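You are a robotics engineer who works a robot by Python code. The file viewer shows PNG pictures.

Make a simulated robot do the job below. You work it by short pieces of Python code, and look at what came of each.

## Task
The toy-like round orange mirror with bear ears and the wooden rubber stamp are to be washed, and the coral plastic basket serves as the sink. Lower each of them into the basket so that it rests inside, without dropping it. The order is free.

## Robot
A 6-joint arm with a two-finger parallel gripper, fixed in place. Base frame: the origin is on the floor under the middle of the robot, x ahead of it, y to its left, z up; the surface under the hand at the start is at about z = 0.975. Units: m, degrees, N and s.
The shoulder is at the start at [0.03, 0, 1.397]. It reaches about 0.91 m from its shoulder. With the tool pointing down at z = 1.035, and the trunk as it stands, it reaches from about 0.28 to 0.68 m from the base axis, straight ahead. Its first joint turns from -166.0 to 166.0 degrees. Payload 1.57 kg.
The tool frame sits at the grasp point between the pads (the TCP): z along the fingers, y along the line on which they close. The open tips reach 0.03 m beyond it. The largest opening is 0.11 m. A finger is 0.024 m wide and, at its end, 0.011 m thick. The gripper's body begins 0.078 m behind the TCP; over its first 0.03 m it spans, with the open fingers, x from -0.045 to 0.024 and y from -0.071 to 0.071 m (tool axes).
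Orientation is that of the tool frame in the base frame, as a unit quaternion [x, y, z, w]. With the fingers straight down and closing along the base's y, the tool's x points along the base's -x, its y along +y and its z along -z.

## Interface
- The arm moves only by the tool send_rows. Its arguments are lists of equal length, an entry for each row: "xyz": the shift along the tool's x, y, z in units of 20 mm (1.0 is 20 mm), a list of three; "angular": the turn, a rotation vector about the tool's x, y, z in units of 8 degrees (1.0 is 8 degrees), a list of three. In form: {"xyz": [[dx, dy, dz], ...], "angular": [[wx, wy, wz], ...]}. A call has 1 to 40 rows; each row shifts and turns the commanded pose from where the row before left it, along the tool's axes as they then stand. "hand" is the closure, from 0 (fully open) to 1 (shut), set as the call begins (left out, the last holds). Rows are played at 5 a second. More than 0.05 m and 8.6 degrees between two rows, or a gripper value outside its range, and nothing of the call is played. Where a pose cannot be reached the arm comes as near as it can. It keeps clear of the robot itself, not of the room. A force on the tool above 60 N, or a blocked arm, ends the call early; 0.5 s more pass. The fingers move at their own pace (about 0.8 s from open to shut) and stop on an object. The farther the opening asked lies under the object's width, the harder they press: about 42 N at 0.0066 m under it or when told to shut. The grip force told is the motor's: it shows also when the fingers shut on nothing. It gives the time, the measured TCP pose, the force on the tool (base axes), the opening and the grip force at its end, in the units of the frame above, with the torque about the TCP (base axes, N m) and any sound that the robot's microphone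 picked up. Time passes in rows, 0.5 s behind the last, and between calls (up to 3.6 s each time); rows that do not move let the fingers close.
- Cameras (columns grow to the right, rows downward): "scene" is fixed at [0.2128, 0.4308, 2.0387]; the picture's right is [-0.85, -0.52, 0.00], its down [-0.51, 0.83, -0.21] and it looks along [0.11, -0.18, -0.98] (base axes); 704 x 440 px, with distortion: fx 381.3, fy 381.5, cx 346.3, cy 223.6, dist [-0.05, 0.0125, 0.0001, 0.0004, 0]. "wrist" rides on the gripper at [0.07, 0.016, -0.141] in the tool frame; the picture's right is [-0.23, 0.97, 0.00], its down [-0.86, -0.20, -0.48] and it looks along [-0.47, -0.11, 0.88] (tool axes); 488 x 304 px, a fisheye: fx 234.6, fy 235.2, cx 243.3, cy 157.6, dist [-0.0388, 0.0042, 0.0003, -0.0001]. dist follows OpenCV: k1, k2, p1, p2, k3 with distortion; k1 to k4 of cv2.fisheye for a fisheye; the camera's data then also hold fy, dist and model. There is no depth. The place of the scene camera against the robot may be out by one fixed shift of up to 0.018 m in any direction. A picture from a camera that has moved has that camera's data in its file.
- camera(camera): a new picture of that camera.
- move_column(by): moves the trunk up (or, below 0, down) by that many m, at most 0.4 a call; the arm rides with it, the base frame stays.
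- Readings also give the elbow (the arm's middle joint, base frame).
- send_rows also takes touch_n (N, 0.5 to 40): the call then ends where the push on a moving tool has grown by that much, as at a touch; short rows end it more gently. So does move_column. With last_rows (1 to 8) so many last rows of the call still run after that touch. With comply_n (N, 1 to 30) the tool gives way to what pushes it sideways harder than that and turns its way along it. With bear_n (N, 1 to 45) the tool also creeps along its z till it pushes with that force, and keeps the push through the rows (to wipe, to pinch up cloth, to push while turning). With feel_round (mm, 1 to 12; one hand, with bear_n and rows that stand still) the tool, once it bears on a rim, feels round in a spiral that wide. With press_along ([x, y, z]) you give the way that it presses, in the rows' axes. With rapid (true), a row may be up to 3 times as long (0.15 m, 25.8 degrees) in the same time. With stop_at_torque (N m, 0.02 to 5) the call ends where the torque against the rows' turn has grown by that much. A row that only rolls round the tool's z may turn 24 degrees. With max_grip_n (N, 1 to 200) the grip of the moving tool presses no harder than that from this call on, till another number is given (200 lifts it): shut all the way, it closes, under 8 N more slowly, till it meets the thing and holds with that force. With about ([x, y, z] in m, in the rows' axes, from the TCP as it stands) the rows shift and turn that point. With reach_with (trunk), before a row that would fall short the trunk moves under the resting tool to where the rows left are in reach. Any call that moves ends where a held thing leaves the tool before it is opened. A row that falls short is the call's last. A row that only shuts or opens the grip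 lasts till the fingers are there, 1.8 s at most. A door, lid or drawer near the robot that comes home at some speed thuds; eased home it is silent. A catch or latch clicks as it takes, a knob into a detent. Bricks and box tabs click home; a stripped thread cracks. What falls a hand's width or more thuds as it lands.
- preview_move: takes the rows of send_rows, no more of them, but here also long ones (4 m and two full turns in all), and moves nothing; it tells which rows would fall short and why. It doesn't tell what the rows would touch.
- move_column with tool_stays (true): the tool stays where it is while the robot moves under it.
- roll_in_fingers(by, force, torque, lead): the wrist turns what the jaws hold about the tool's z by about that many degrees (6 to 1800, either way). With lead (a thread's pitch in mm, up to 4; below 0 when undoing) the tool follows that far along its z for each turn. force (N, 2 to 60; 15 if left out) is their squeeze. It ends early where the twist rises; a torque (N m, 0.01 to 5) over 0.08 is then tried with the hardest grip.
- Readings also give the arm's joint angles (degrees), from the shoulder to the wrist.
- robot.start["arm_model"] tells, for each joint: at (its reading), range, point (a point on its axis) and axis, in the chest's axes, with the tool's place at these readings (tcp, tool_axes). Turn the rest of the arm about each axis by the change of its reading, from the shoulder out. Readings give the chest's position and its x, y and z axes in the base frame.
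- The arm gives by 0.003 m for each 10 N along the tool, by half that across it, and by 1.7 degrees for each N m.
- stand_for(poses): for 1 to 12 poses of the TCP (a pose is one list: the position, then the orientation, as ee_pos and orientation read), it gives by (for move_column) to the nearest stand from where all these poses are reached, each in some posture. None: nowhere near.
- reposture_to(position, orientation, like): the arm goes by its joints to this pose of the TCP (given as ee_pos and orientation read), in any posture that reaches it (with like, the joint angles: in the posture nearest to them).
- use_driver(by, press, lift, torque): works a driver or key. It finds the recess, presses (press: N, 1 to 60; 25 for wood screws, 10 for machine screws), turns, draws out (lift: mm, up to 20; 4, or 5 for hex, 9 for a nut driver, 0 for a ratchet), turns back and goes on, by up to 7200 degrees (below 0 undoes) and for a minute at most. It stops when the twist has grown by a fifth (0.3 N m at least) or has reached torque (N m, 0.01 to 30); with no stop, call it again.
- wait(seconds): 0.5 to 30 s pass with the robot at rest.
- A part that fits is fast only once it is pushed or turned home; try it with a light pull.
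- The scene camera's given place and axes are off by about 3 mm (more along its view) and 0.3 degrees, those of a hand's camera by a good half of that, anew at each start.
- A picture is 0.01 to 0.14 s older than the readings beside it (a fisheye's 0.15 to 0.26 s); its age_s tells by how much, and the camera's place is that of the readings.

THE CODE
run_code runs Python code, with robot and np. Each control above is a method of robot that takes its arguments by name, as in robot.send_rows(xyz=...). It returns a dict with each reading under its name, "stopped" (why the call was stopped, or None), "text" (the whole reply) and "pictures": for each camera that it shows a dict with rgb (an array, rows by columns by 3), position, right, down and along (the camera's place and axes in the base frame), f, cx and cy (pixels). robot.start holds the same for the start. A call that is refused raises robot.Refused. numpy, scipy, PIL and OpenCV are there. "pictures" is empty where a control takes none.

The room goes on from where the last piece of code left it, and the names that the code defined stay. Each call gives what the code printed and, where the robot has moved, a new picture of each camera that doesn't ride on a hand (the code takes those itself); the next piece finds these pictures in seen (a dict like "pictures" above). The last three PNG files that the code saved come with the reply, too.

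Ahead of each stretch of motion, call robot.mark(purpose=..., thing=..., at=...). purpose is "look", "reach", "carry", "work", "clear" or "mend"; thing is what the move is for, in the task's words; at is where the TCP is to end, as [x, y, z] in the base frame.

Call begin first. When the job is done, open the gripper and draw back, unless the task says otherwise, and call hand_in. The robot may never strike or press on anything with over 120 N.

Request:
begin()

```text
The code runs in /workdir/runs/start0.
clock: 0.0
ee_pos: [0.4635, 0.0768, 1.379]
orientation: [0.0, 1.0, 0.0, 0.0]
ft_force: [0.9, -0.4, 0.0]
wrist_torque: [0.01, -0.01, 0.0]
grip_width: 0.1101
finger_force: 0.0
joint angles: [-9.9, 17.0, 0.0, 96.5, -22.2, 78.5, -12.3]
elbow: [0.163, 0.0203, 1.7136]
trunk travel left (down, up): [-0.39, 0.2]
chest position: [0.0007, 0.0003, 1.3971]
chest axes: [[1.0, 0.0004, 0.0], [-0.0004, 1.0, 0.0], [0.0, 0.0, 1.0]]
at 0 s; pictures: scene
```

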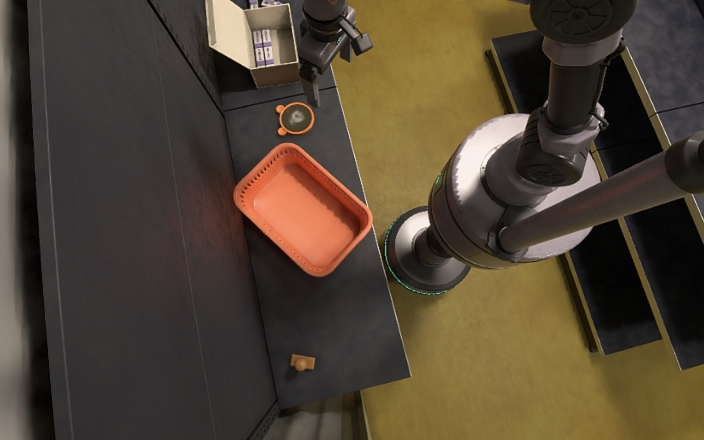

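```python
import numpy as np, cv2
from PIL import Image
print(robot.start.keys())
print(robot.start['arm_model'])
s=robot.camera(camera='scene'); w=robot.camera(camera='wrist')
print(s['text']); print(w['text'])
S=s['pictures']['scene']; W=w['pictures']['wrist']
for P in (S,W):
    print({k:v for k,v in P.items() if k!='rgb'})
Image.fromarray(S['rgb']).resize((1408,880),Image.LANCZOS).save('s.png')
Image.fromarray(W['rgb']).resize((1464,912),Image.LANCZOS).save('w.png')
```

```text
dict_keys(['stopped', 'text', 'clock', 'ee_pos', 'orientation', 'ft_force', 'wrist_torque', 'grip_width', 'finger_force', 'joint angles', 'elbow', 'trunk travel left (down, up)', 'chest position', 'chest axes', 'pictures', 'arm_model'])
{'at': [-9.92, 17.04, 0.0, 96.51, -22.23, 78.5, -12.33], 'range': [[-164.0, 164.0], [-84.0, 118.0], [0.0, 0.0], [2.0, 147.0], [-164.0, 164.0], [-164.0, 164.0], [-172.0, 172.0]], 'point': [[0.03, 0.0, -0.1619], [0.03, 0.0, 0.0], [0.0597, 0.0052, 0.0984], [0.1635, 0.0233, 0.3174], [0.2694, 0.0419, 0.3104], [0.4639, 0.0759, 0.2243], [0.4639, 0.0759, 0.1543]], 'axis': [[0.0, 0.0, -1.0], [-0.1722, 0.9851, 0.0], [0.0, 0.0, 0.0], [-0.1722, 0.9851, 0.0], [0.903, 0.1579, -0.3996], [0.1846, 0.846, -0.5002], [0.0, 0.0, -1.0]], 'slides': [False, False, False, False, False, False, False], 'tcp': [0.4639, 0.0759, -0.0187], 'tool_axes': [[-1.0, -0.0004, 0.0], [-0.0004, 1.0, 0.0], [0.0, 0.0, -1.0]]}
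taken
taken
{'position': array([0.2128, 0.4308, 2.0387]), 'right': array([-0.8525, -0.5227,  0.    ]), 'down': array([-0.5116,  0.8343, -0.2055]), 'along': array([ 0.1074, -0.1752, -0.9787]), 'f': 381.3, 'cx': 346.3, 'cy': 223.6, 'fy': 381.5, 'dist': array([-0.05  ,  0.0125,  0.0001,  0.0004,  0.    ]), 'model': 'radial', 'age_s': 0.03}
{'position': array([0.3941, 0.0919, 1.5193]), 'right': array([ 2.260e-01,  9.741e-01, -7.000e-04]), 'down': array([ 0.8557, -0.1982,  0.4781]), 'along': array([ 0.4656, -0.1087, -0.8783]), 'f': 234.6, 'cx': 243.3, 'cy': 157.6, 'fy': 235.2, 'dist': array([-0.0388,  0.0042,  0.0003, -0.0001]), 'model': 'fisheye', 'age_s': 0.218}
at 0 s; pictures: s.png, w.png
```

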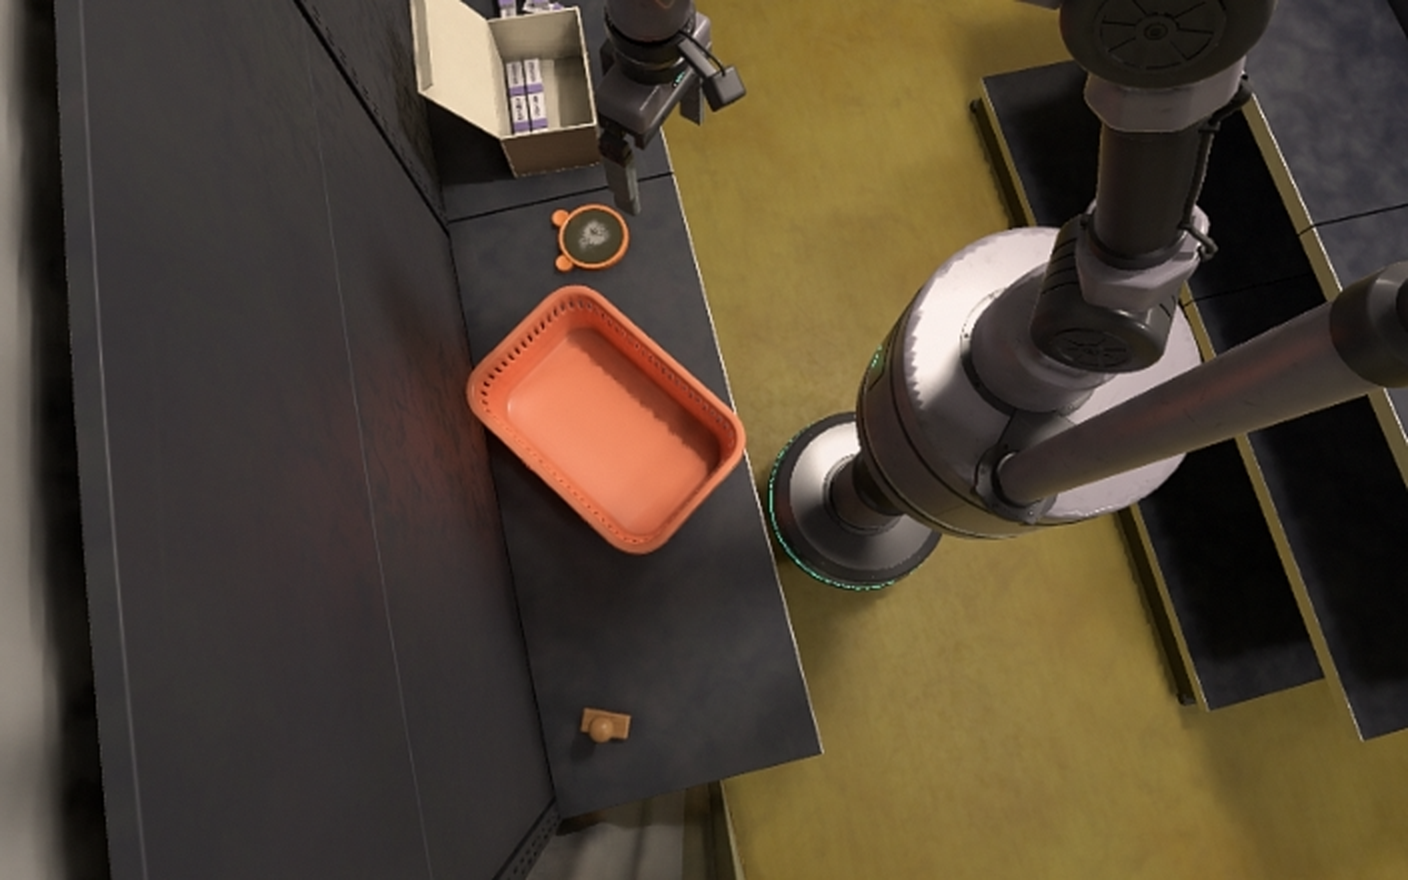

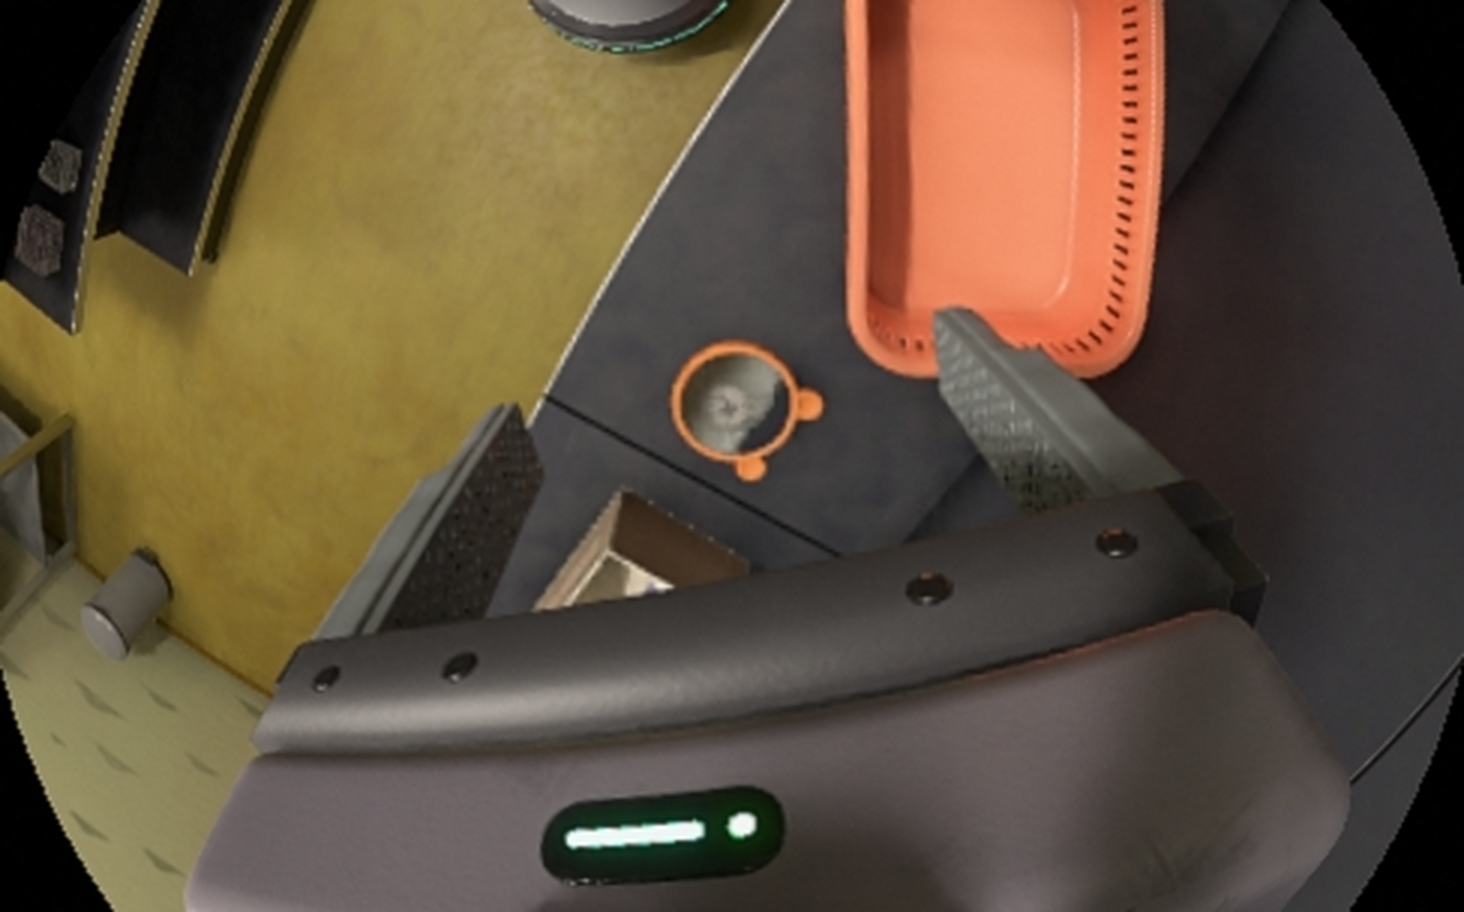

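```python
from scipy.spatial.transform import Rotation as Rot
def KD(P):
    return np.array([[P['f'],0,P['cx']],[0,P['fy'],P['cy']],[0,0,1.]]), np.array(P['dist'],float)
def RM(P):
    R=np.array([P['right'],P['down'],P['along']],float).T
    u,_,v=np.linalg.svd(R); return u@v
def ray(P,uv):
    K,D=KD(P); p=np.array(uv,float).reshape(-1,1,2)
    n=(cv2.fisheye.undistortPoints(p,K,D) if P['model']=='fisheye' else cv2.undistortPoints(p,K,D)).reshape(-1,2)
    d=np.c_[n,np.ones(len(n))]@RM(P).T
    return d/np.linalg.norm(d,axis=1,keepdims=True)
def onz(P,uv,z):
    d=ray(P,uv); o=np.array(P['position']); t=(z-o[2])/d[:,2]
    return o+d*t[:,None]
def proj(P,X):
    K,D=KD(P); c=(np.array(X,float).reshape(-1,3)-P['position'])@RM(P)
    if P['model']=='fisheye':
        return cv2.fisheye.projectPoints(c.reshape(-1,1,3),np.zeros(3),np.zeros(3),K,D)[0].reshape(-1,2)
    return cv2.projectPoints(c,np.zeros(3),np.zeros(3),K,D)[0].reshape(-1,2)
def tri(obs):
    A=np.zeros((3,3));b=np.zeros(3)
    for P,uv in obs:
        d=ray(P,uv)[0];M=np.eye(3)-np.outer(d,d);A+=M;b+=M@P['position']
    X=np.linalg.solve(A,b)
    return X,[np.linalg.norm(np.cross(X-P['position'],ray(P,uv)[0])) for P,uv in obs]
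def crop(P,x0,y0,x1,y1,k,name,gamma=1.0):
    im=P['rgb'][y0:y1,x0:x1].astype(float)/255
    im=(im**gamma*255).astype(np.uint8)
    Image.fromarray(im).resize(((x1-x0)*k,(y1-y0)*k),Image.BICUBIC).save(name)
np.set_printoptions(precision=4,suppress=True)
crop(S,265,88,325,148,15,'a.png',0.8)
crop(S,280,340,325,385,20,'b.png',0.7)
crop(W,215,105,285,170,14,'c.png',0.8)
print(onz(S,[[297,118],[303,362],[302,210]],0.985))
print(onz(W,[[245,133]],0.985))
print(tri([(S,[297,118]),(W,[244.7,133.5])]))
```

```text
[[0.625  0.0428 0.985 ]
 [0.2309 0.6202 0.985 ]
 [0.4567 0.2744 0.985 ]]
[[0.6112 0.0454 0.985 ]]
(array([0.6189, 0.0438, 0.9846]), [np.float64(0.0058589770635362375), np.float64(0.00585897706353606)])
at 0 s; pictures: a.png, b.png, c.png
```

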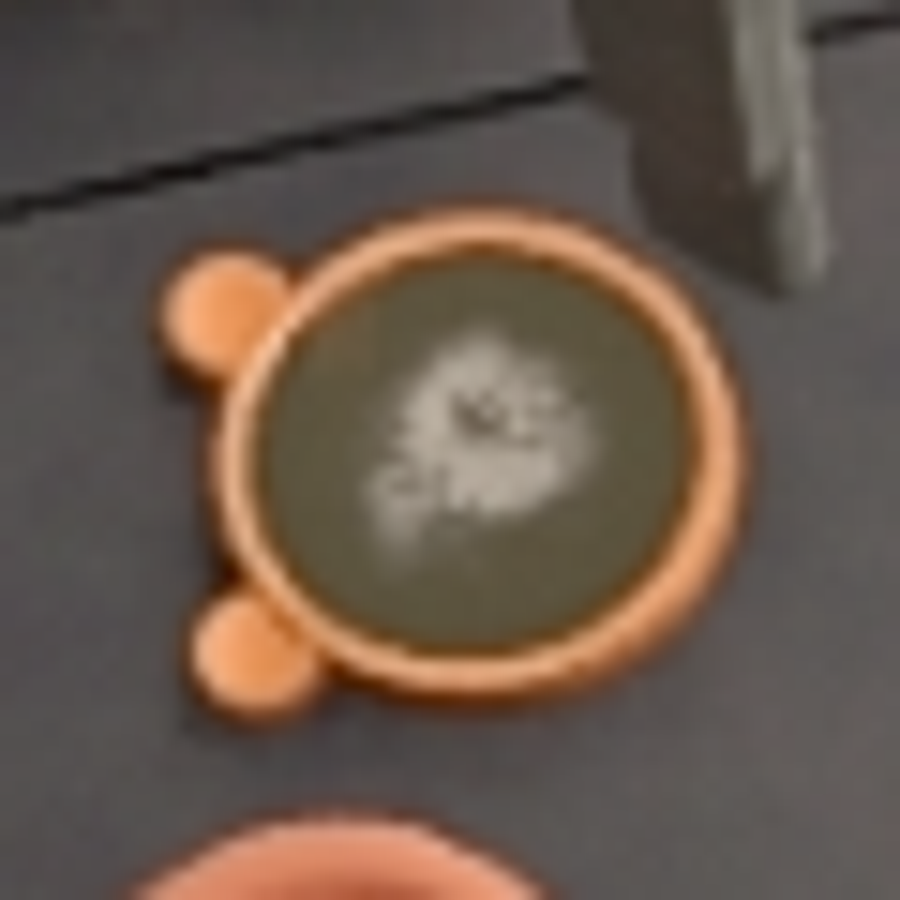

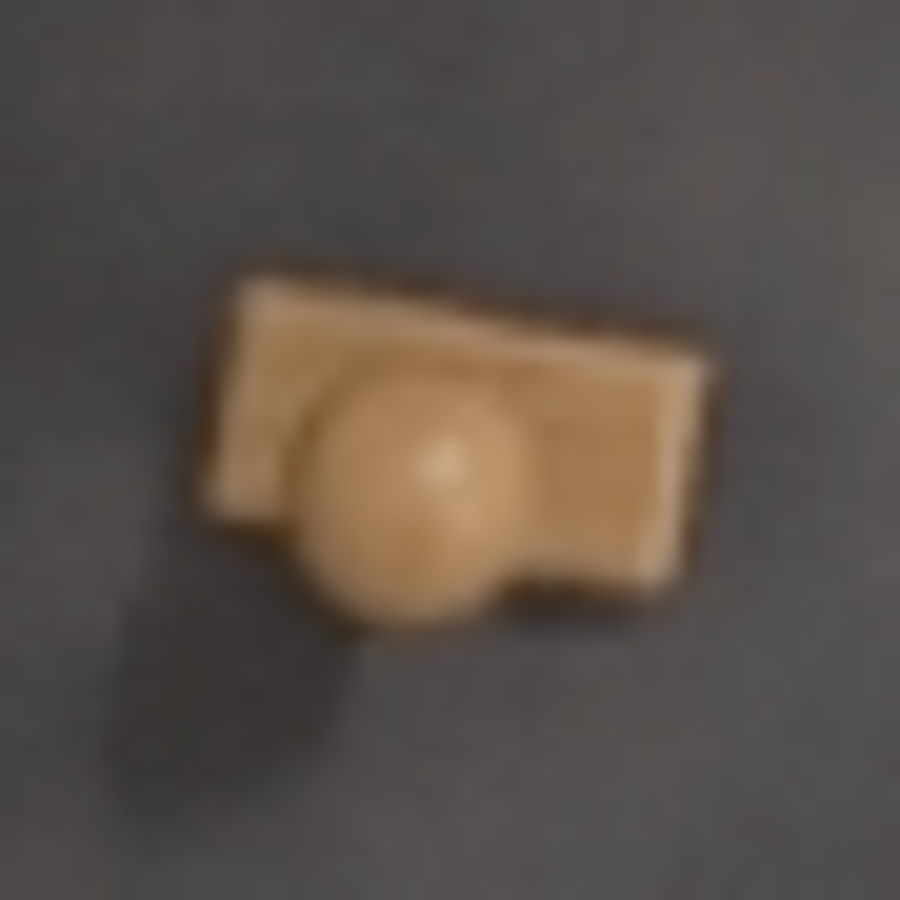

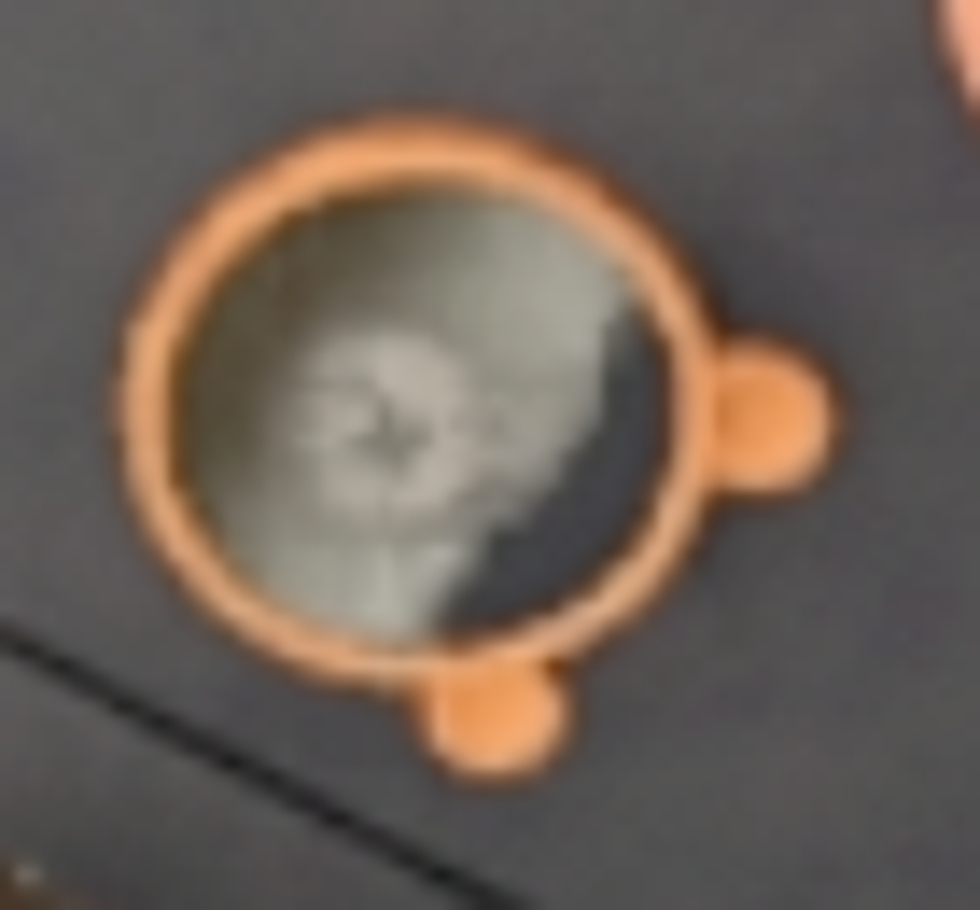

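```python
def topdown(P,z,xr,yr,res,name,grid=0.05,gamma=0.75):
    xs=np.arange(xr[1],xr[0],-res); ys=np.arange(yr[1],yr[0],-res)
    X,Y=np.meshgrid(xs,ys,indexing='ij')
    pts=np.c_[X.ravel(),Y.ravel(),np.full(X.size,z)]
    uv=proj(P,pts).reshape(X.shape+(2,)).astype(np.float32)
    im=cv2.remap(P['rgb'],uv[...,0],uv[...,1],cv2.INTER_CUBIC)
    im=((im/255.)**gamma*255).astype(np.uint8).copy()
    ov=im.copy()
    for g in np.arange(np.ceil(xr[0]/grid)*grid,xr[1],grid):
        r=int(round((xr[1]-g)/res)); cv2.line(ov,(0,r),(im.shape[1],r),(0,255,255),1); cv2.putText(im,'%.2f'%g,(2,r-2),0,0.45,(255,255,0),1);cv2.putText(ov,'%.2f'%g,(2,r-2),0,0.45,(255,255,0),1)
    for g in np.arange(np.ceil(yr[0]/grid)*grid,yr[1],grid):
        c=int(round((yr[1]-g)/res)); cv2.line(ov,(c,0),(c,im.shape[0]),(0,255,255),1); cv2.putText(im,'%.2f'%g,(c+2,12),0,0.45,(255,255,0),1);cv2.putText(ov,'%.2f'%g,(c+2,12),0,0.45,(255,255,0),1)
    im=cv2.addWeighted(im,0.7,ov,0.3,0)
    Image.fromarray(im).save(name)
topdown(S,0.975,(-0.05,0.9),(-0.25,0.85),0.001,'a.png')
topdown(W,0.985,(0.5,0.75),(-0.1,0.2),0.0003,'b.png',0.02)
topdown(S,0.985,(0.5,0.75),(-0.1,0.2),0.0003,'c.png',0.02)
```

```text
at 0 s; pictures: a.png, b.png, c.png
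```

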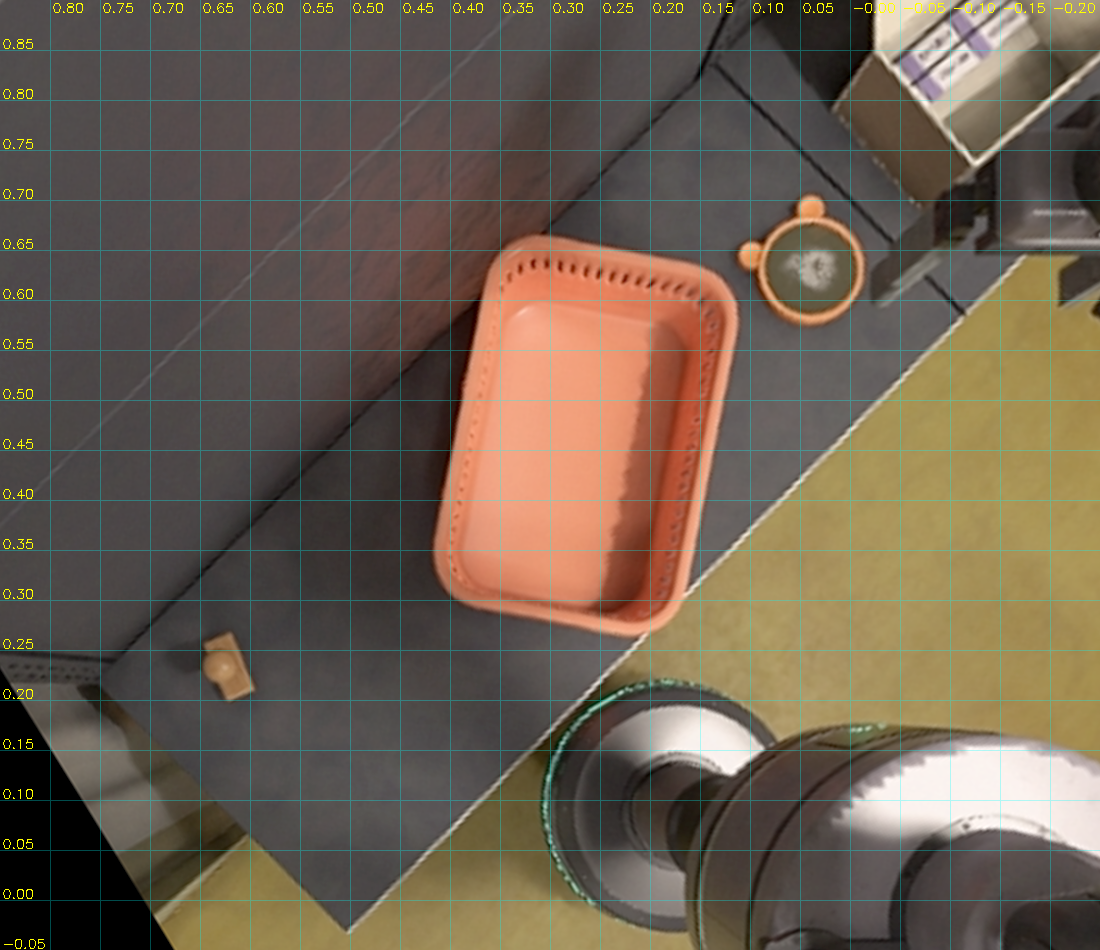

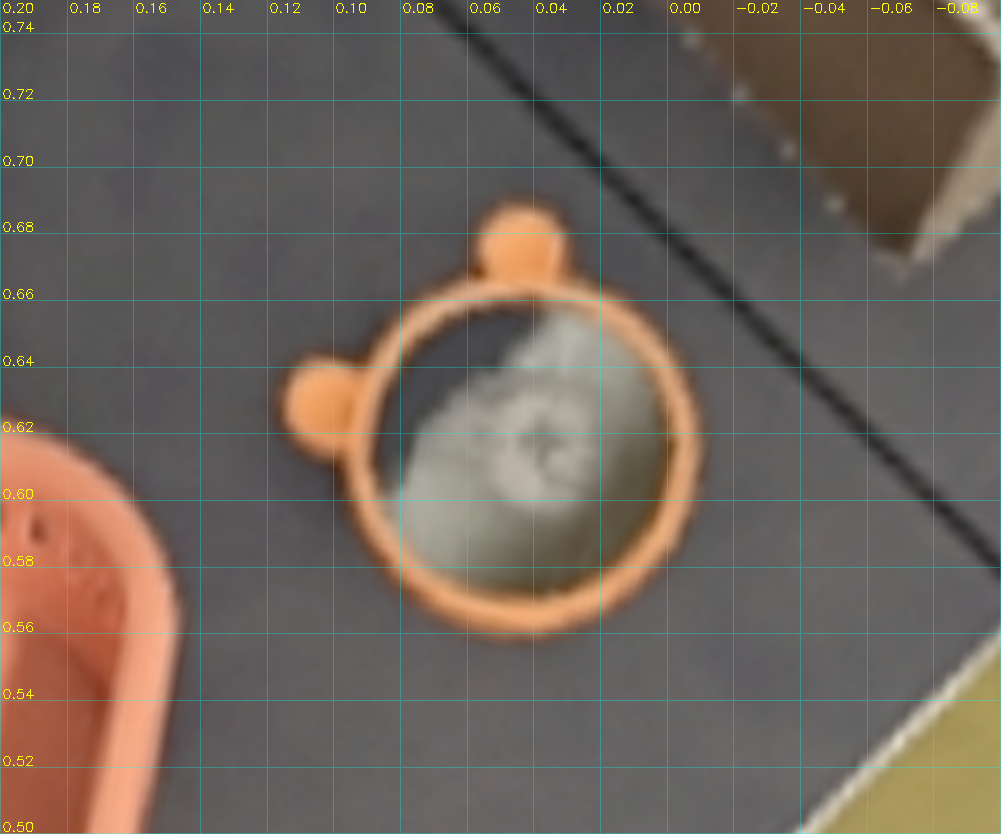

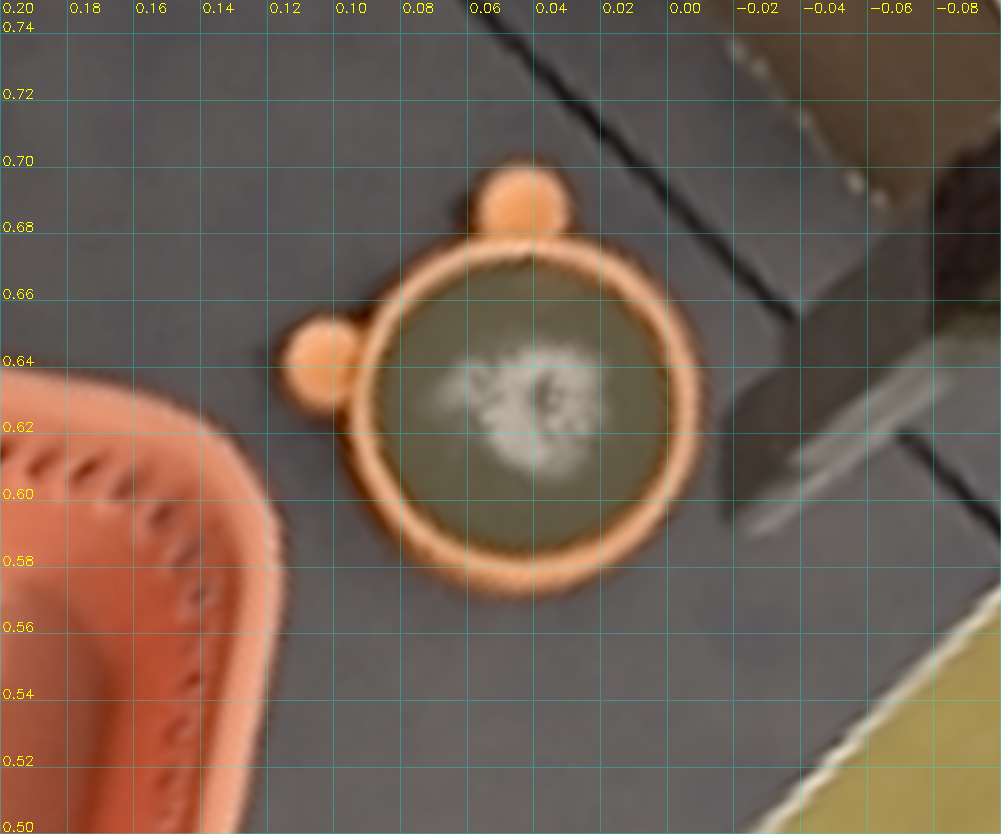

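```python
crop(S,225,130,385,290,6,'a.png',0.9)
crop(W,270,0,400,135,7,'b.png',0.9)
crop(S,285,0,385,115,8,'c.png',0.6)
p0=np.array(robot.start['ee_pos'])
for dy in (0.055,0.066):
  for dx in (-0.006,0.006):
    print(dx,dy,(proj(S,p0+[dx,dy,-0.03])-[285,0]+0.5)*8, (proj(W,p0+[dx,dy,-0.03])+.5)*3,(proj(W,p0+[dx,-dy,-0.03])+.5)*3)
def Rdown(yaw):  # yaw 0: the start orientation
    return Rot.from_euler('z',yaw,degrees=True)*Rot.from_quat([0,1,0,0])
poses=[list([0.612,0.044,1.007])+list(Rdown(38).as_quat()),[0.50,0.27,1.01]+list(Rdown(38).as_quat()),[0.22,0.618,1.03]+list(Rdown(45).as_quat()),[0.22,0.618,1.2]+list(Rdown(45).as_quat()),[0.612,0.044,1.17]+list(Rdown(38).as_quat())]
print(robot.stand_for(poses=[[float(v) for v in p] for p in poses])['text'])
```

```text
-0.006 0.055 [[283.8109 854.3497]] [[936.317  339.1387]] [[534.7751 425.6754]]
0.006 0.055 [[243.135 831.584]] [[941.3209 381.1073]] [[549.0182 463.5299]]
-0.006 0.066 [[259.9838 888.7698]] [[975.297  332.0232]] [[499.7686 434.3701]]
0.006 0.066 [[219.2423 865.8715]] [[979.3401 373.7808]] [[514.4989 471.3771]]
by: None
at 0 s; pictures: scene, a.png, b.png, c.png
```

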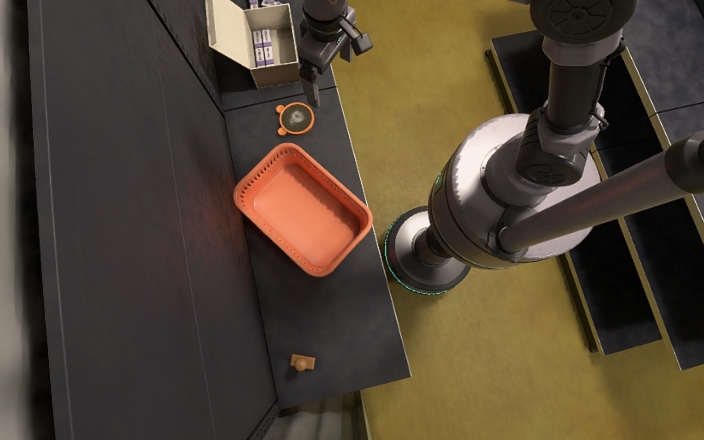

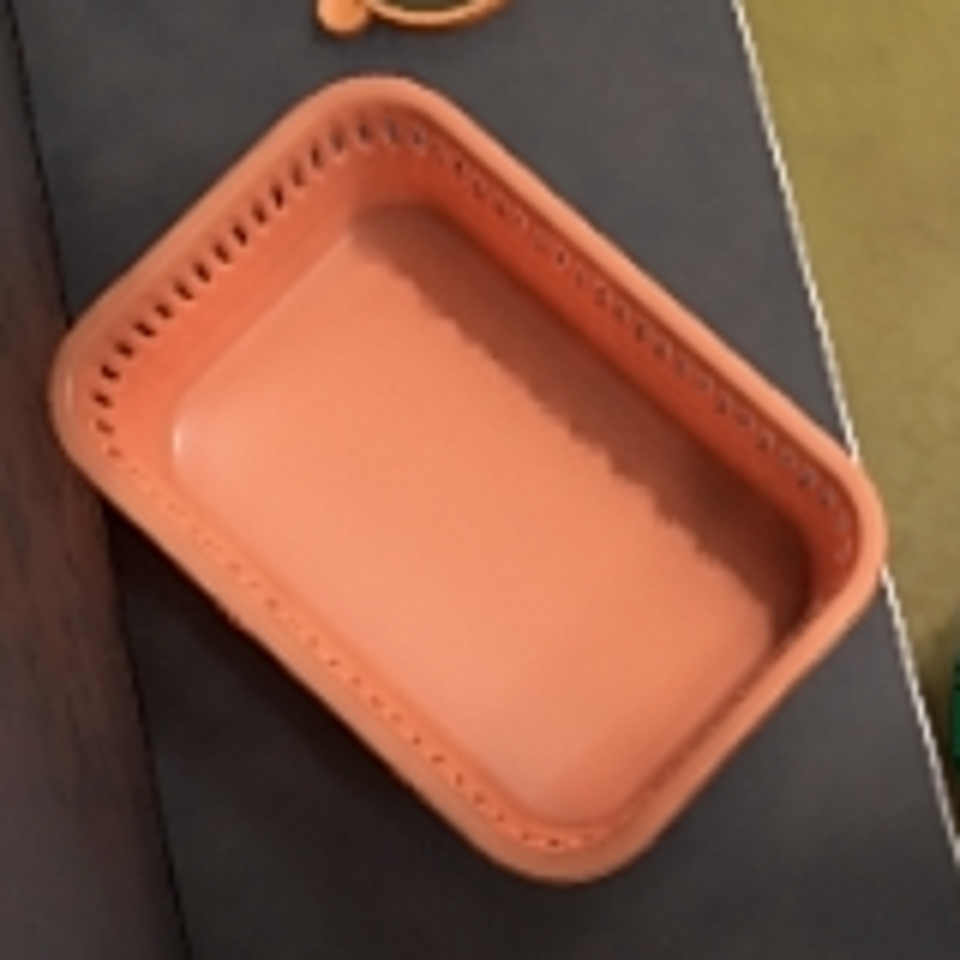

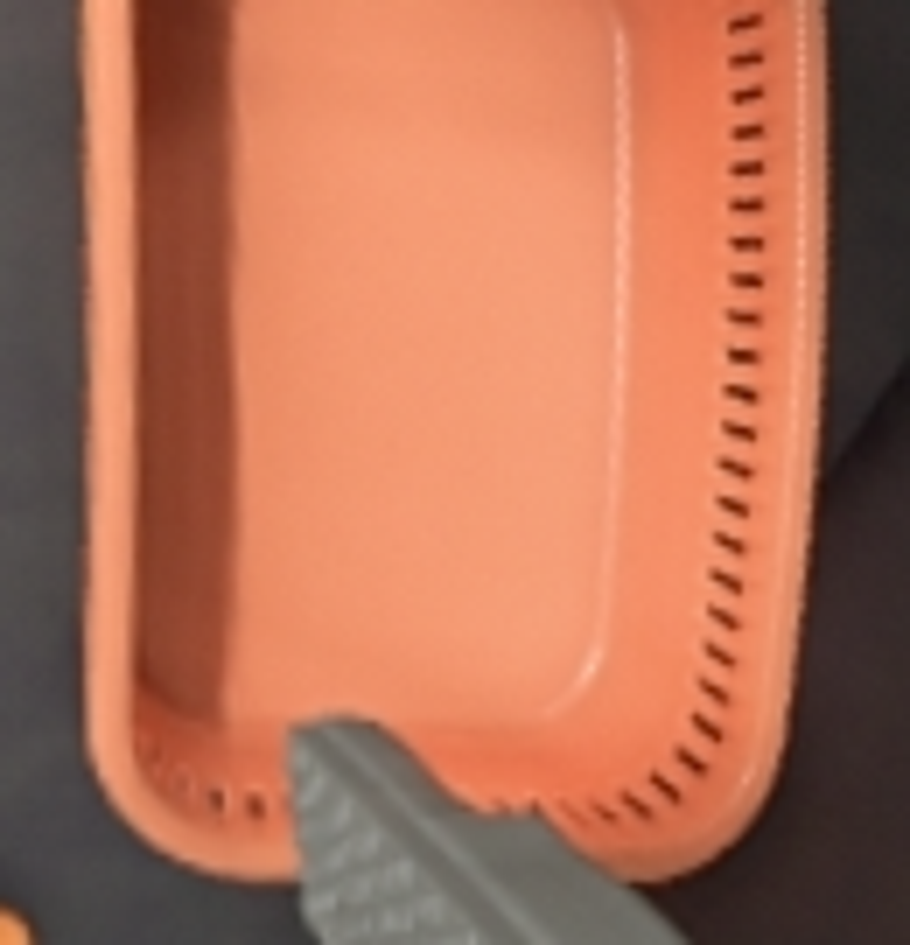

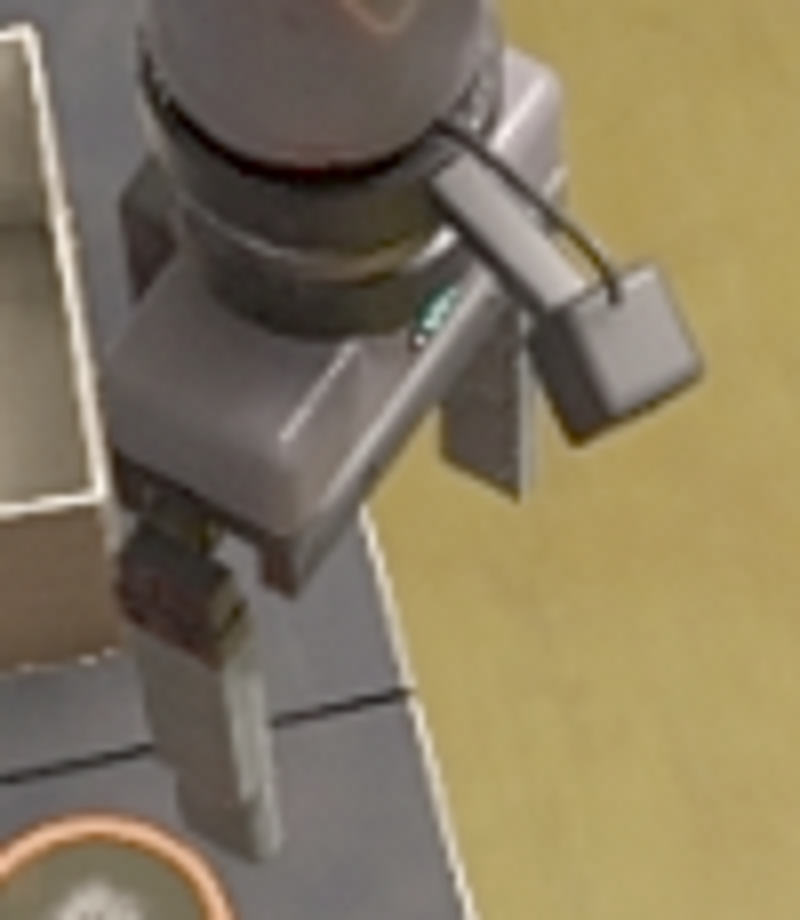

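```python
for p in poses:
    print(np.round(p,3),robot.stand_for(poses=[[float(v) for v in p]])['text'])
def cropmark(P,x0,y0,x1,y1,k,name,pts=None,gamma=0.8,col=(0,255,255),r=3):
    im=P['rgb'][y0:y1,x0:x1].astype(float)/255
    im=(im**gamma*255).astype(np.uint8)
    im=np.array(Image.fromarray(im).resize(((x1-x0)*k,(y1-y0)*k),Image.BICUBIC))
    if pts is not None:
        for u in proj(P,pts):
            cv2.circle(im,(int((u[0]-x0+.5)*k),int((u[1]-y0+.5)*k)),r,col,-1)
    Image.fromarray(im).save(name)
pts=[p0+[dx,dy,dz] for dx in(-.012,.012) for dy in (-.066,-.055,.055,.066) for dz in (-0.03,0)]
cropmark(W,110,90,400,220,5,'a.png',pts)
cropmark(S,285,0,385,120,8,'b.png',pts)
```

```text
[ 0.612  0.044  1.007 -0.326  0.946  0.     0.   ] by: -0.1
[ 0.5    0.27   1.01  -0.326  0.946  0.     0.   ] by: -0.1
[ 0.22   0.618  1.03  -0.383  0.924  0.     0.   ] by: None
[ 0.22   0.618  1.2   -0.383  0.924  0.     0.   ] by: None
[ 0.612  0.044  1.17  -0.326  0.946  0.     0.   ] by: 0.0
at 0 s; pictures: scene, a.png, b.png
```

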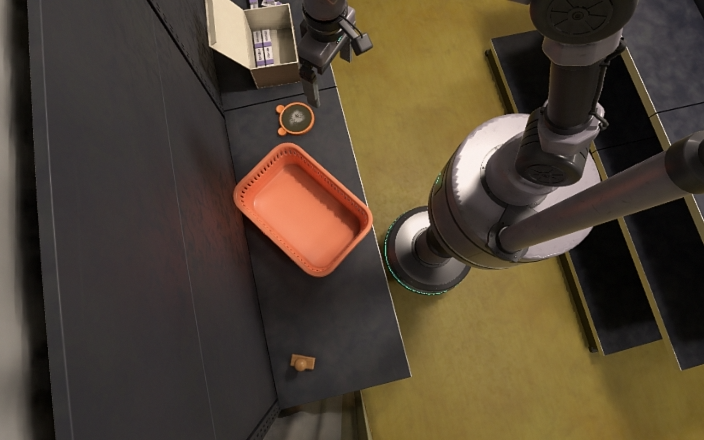

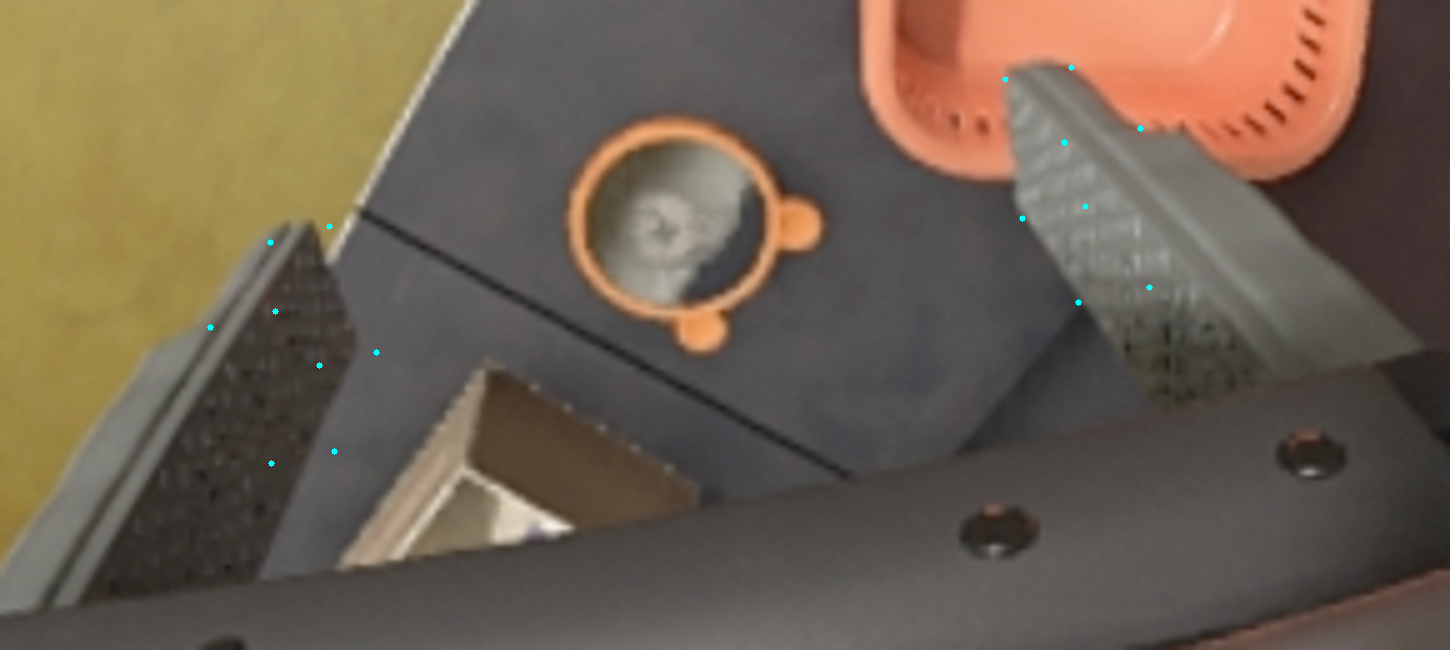

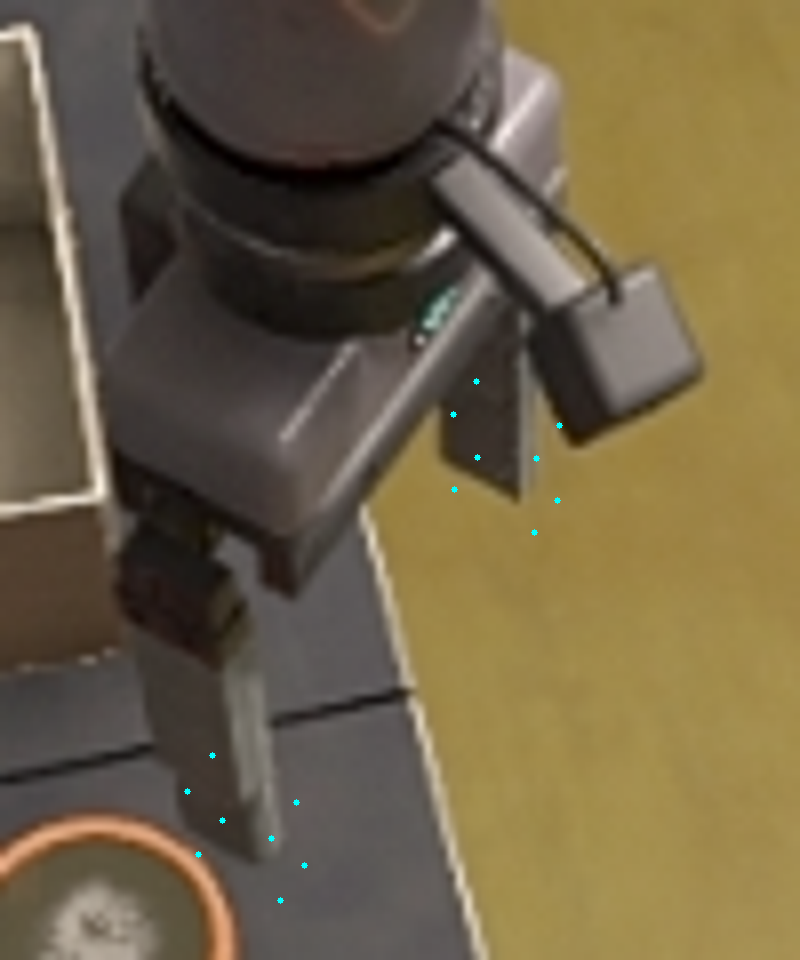

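```python
from scipy.spatial.transform import Slerp
from scipy.interpolate import CubicSpline, PchipInterpolator
cur={'p':np.array(robot.start['ee_pos'],float),'R':Rot.from_quat(robot.start['orientation'])}
def rows_from(poses,p=None,R=None):
    p=cur['p'] if p is None else p; R=cur['R'] if R is None else R
    xyz=[];ang=[]
    for q,Q in poses:
        xyz.append([float(v) for v in R.inv().apply(np.array(q)-p)/0.02])
        ang.append([float(v) for v in (R.inv()*Q).as_rotvec(degrees=True)/8])
        p,R=np.array(q),Q
    return xyz,ang
def prev(poses):
    x,a=rows_from(poses); r=robot.preview_move(xyz=x,angular=a); print(r['text']); return r
prev([([0.612,0.044,1.12],Rdown(38)),([0.612,0.044,1.005],Rdown(38)),([0.612,0.044,1.15],Rdown(38)),([0.50,0.27,1.15],Rdown(38)),([0.50,0.27,1.005],Rdown(38))])
prev([([0.612,0.044,1.15],Rdown(38)),([0.50,0.27,1.15],Rdown(-10)),([0.50,0.27,1.005],Rdown(-10))])
def Rt(yaw,tilt):  # fingers lean outward (along yaw) by tilt
    return Rot.from_euler('z',yaw,degrees=True)*Rot.from_euler('y',-tilt,degrees=True)*Rot.from_quat([0,1,0,0])
print(Rt(45,15).as_matrix())
prev([([0.50,0.27,1.17],Rdown(38)),([0.22,0.618,1.17],Rt(50,15)),([0.22,0.618,1.02],Rt(50,15))])
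# basket rim height: compare both cameras
S2=dict(S); S2['position']=S['position']+np.array([-0.009,0.006,0])
for z in (1.05,1.07,1.08,1.09,1.10):
    a=onz(W,[[270+85/7-.5,100/7],[270+87/7-.5,650/7],[270+828/7-.5,100/7],[270+803/7-.5,620/7]],z)
    b=onz(S2,[[225+500/6-.5,130+145/6-.5],[225+800/6-.5,130+410/6-.5],[225+130/6-.5,130+520/6-.5],[225+450/6-.5,130+820/6-.5]],z)
    def dl(p,q,x):
        d=(q-p)[:2];d/=np.linalg.norm(d);e=(x-p)[:2];return d[0]*e[1]-d[1]*e[0]
    print(z,[round(dl(b[0],b[1],a[i]),4) for i in (0,1)],[round(dl(b[2],b[3],a[i]),4) for i in (2,3)])
```

```text
every row is in reach
every row is in reach
[[-0.683  -0.7071  0.183 ]
 [-0.683   0.7071  0.183 ]
 [-0.2588  0.     -0.9659]]
every row is in reach
1.05 [np.float64(0.0002), np.float64(0.0006)] [np.float64(-0.0078), np.float64(-0.0071)]
1.07 [np.float64(0.008), np.float64(0.0084)] [np.float64(0.0057), np.float64(0.0064)]
1.08 [np.float64(0.0119), np.float64(0.0123)] [np.float64(0.0125), np.float64(0.0131)]
1.09 [np.float64(0.0157), np.float64(0.0161)] [np.float64(0.0192), np.float64(0.0199)]
1.1 [np.float64(0.0196), np.float64(0.02)] [np.float64(0.026), np.float64(0.0266)]
at 0 s; pictures: scene
```

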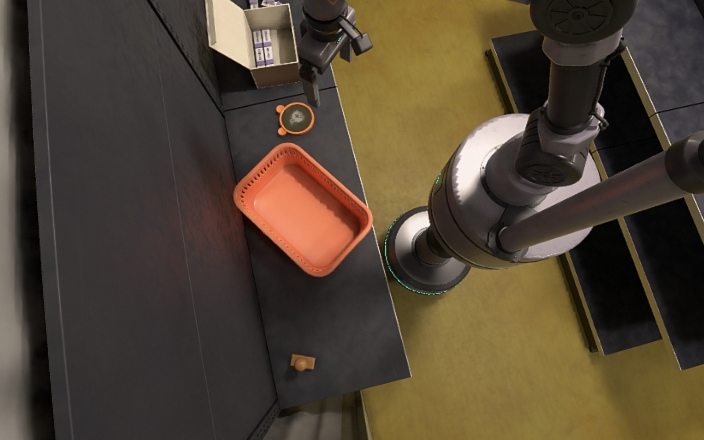

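```python
def path(wps,vmax=0.04,wmax=6.5,nmin=3,blend=0.05,ramp=0.3):
    """polyline through wps [(p,R)] with rounded corners, eased at both ends"""
    P=[cur['p']]+[np.array(w[0],float) for w in wps]; Rs=[cur['R']]+[w[1] for w in wps]
    L=[max(np.linalg.norm(P[i+1]-P[i]),np.degrees((Rs[i].inv()*Rs[i+1]).magnitude())*vmax/wmax,1e-5) for i in range(len(wps))]
    s=np.r_[0,np.cumsum(L)]; N=1500; u=np.linspace(0,s[-1],N)
    rv=np.array([(r*Rs[0].inv()).as_rotvec() for r in Rs])
    V=np.c_[np.array(P),rv]; Y=np.array([np.interp(u,s,V[:,j]) for j in range(6)]).T
    h=min(int(blend/s[-1]*N),N//2-1)
    if h>0 and len(wps)>1:
        E=np.r_[2*Y[0]-Y[h:0:-1],Y,2*Y[-1]-Y[-2:-h-2:-1]]
        Y=np.array([np.convolve(E[:,j],np.ones(2*h+1)/(2*h+1),'valid') for j in range(6)]).T
    d=np.maximum(np.linalg.norm(np.diff(Y[:,:3],axis=0),axis=1),np.degrees(np.linalg.norm(np.diff(Y[:,3:],axis=0),axis=1))*vmax/wmax)+1e-12
    a=np.r_[0,np.cumsum(d)]
    n0=a[-1]/vmax; n=max(nmin,int(np.ceil(n0+min(3,max(1.5,n0*0.6))))); rr=min(0.5,max(0.05,1-n0/n))
    t=np.linspace(0,1,2001); v=np.clip(np.minimum(t,1-t)/rr,0,1); c=np.r_[0,np.cumsum((v[1:]+v[:-1])/2)]; c/=c[-1]
    q=np.interp(np.arange(1,n+1)/n,t,c)*a[-1]
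    Z=np.array([np.interp(q,a,Y[:,j]) for j in range(6)]).T
    return [(z[:3],Rot.from_rotvec(z[3:])*Rs[0]) for z in Z]
def play(poses,**kw):
    x,a=rows_from(poses); r=robot.send_rows(xyz=x,angular=a,**kw)
    if r['stopped']:
        cur['p']=np.array(r['ee_pos'],float); cur['R']=Rot.from_quat(r['orientation'])
    else:
        cur['p']=np.array(poses[-1][0],float); cur['R']=poses[-1][1]
    print(r['text']); print('err',np.array(r['ee_pos'])-poses[-1][0],(Rot.from_quat(r['orientation'])*poses[-1][1].inv()).as_rotvec(degrees=True))
    return r
def wrist(name='w.png'):
    P=robot.camera(camera='wrist')['pictures']['wrist']
    Image.fromarray(P['rgb']).resize((1464,912),Image.LANCZOS).save(name); return P
ps=path([([0.612,0.044,1.21],Rdown(38)),([0.612,0.044,1.12],Rdown(38))],blend=0.07)
for p,R in ps: print(p,(R*Rdown(0).inv()).as_rotvec(degrees=True))
robot.mark(purpose='reach',thing='round orange mirror with bear ears',at=[0.612,0.044,1.007])
r=play(ps,hand=0)
W1=wrist()
```

```text
[0.4676 0.0759 1.3743] [0.     0.     1.0475]
[0.4799 0.0732 1.3604] [0.   0.   4.19]
[0.5003 0.0687 1.3371] [0.     0.     9.4275]
[0.5257 0.0631 1.3082] [ 0.      0.     15.9164]
[0.5511 0.0575 1.2793] [ 0.      0.     22.4164]
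[0.5763 0.0519 1.2498] [ 0.      0.     28.8728]
[0.5966 0.0474 1.2157] [ 0.      0.     34.0506]
[0.6085 0.0448 1.1778] [ 0.      0.     37.0993]
[0.6119 0.044  1.1458] [ 0.      0.     37.9797]
[0.612  0.044  1.1264] [ 0.  0. 38.]
[0.612 0.044 1.12 ] [ 0.  0. 38.]
clock: 2.6
ee_pos: [0.6135, 0.0427, 1.1192]
orientation: [-0.324, 0.946, 0.0, 0.001]
ft_force: [-0.8, 0.0, 0.3]
wrist_torque: [-0.06, 0.0, -0.01]
grip_width: 0.1101
finger_force: 0.0
joint angles: [-4.3, 60.3, 0.0, 69.0, -15.8, 59.1, -49.5]
elbow: [0.3458, 0.0221, 1.5315]
joints allow a turn about the tool's z of: [220.0, -120.0]
trunk travel left (down, up): [-0.39, 0.2]
chest position: [0.0007, 0.0003, 1.3972]
chest axes: [[1.0, 0.0, 0.0], [0.0, 1.0, 0.0], [0.0, 0.0, 1.0]]
err [ 0.0015 -0.0013 -0.0008] [ 0.0373 -0.1084 -0.1879]
at 3 s; pictures: scene, w.png
```

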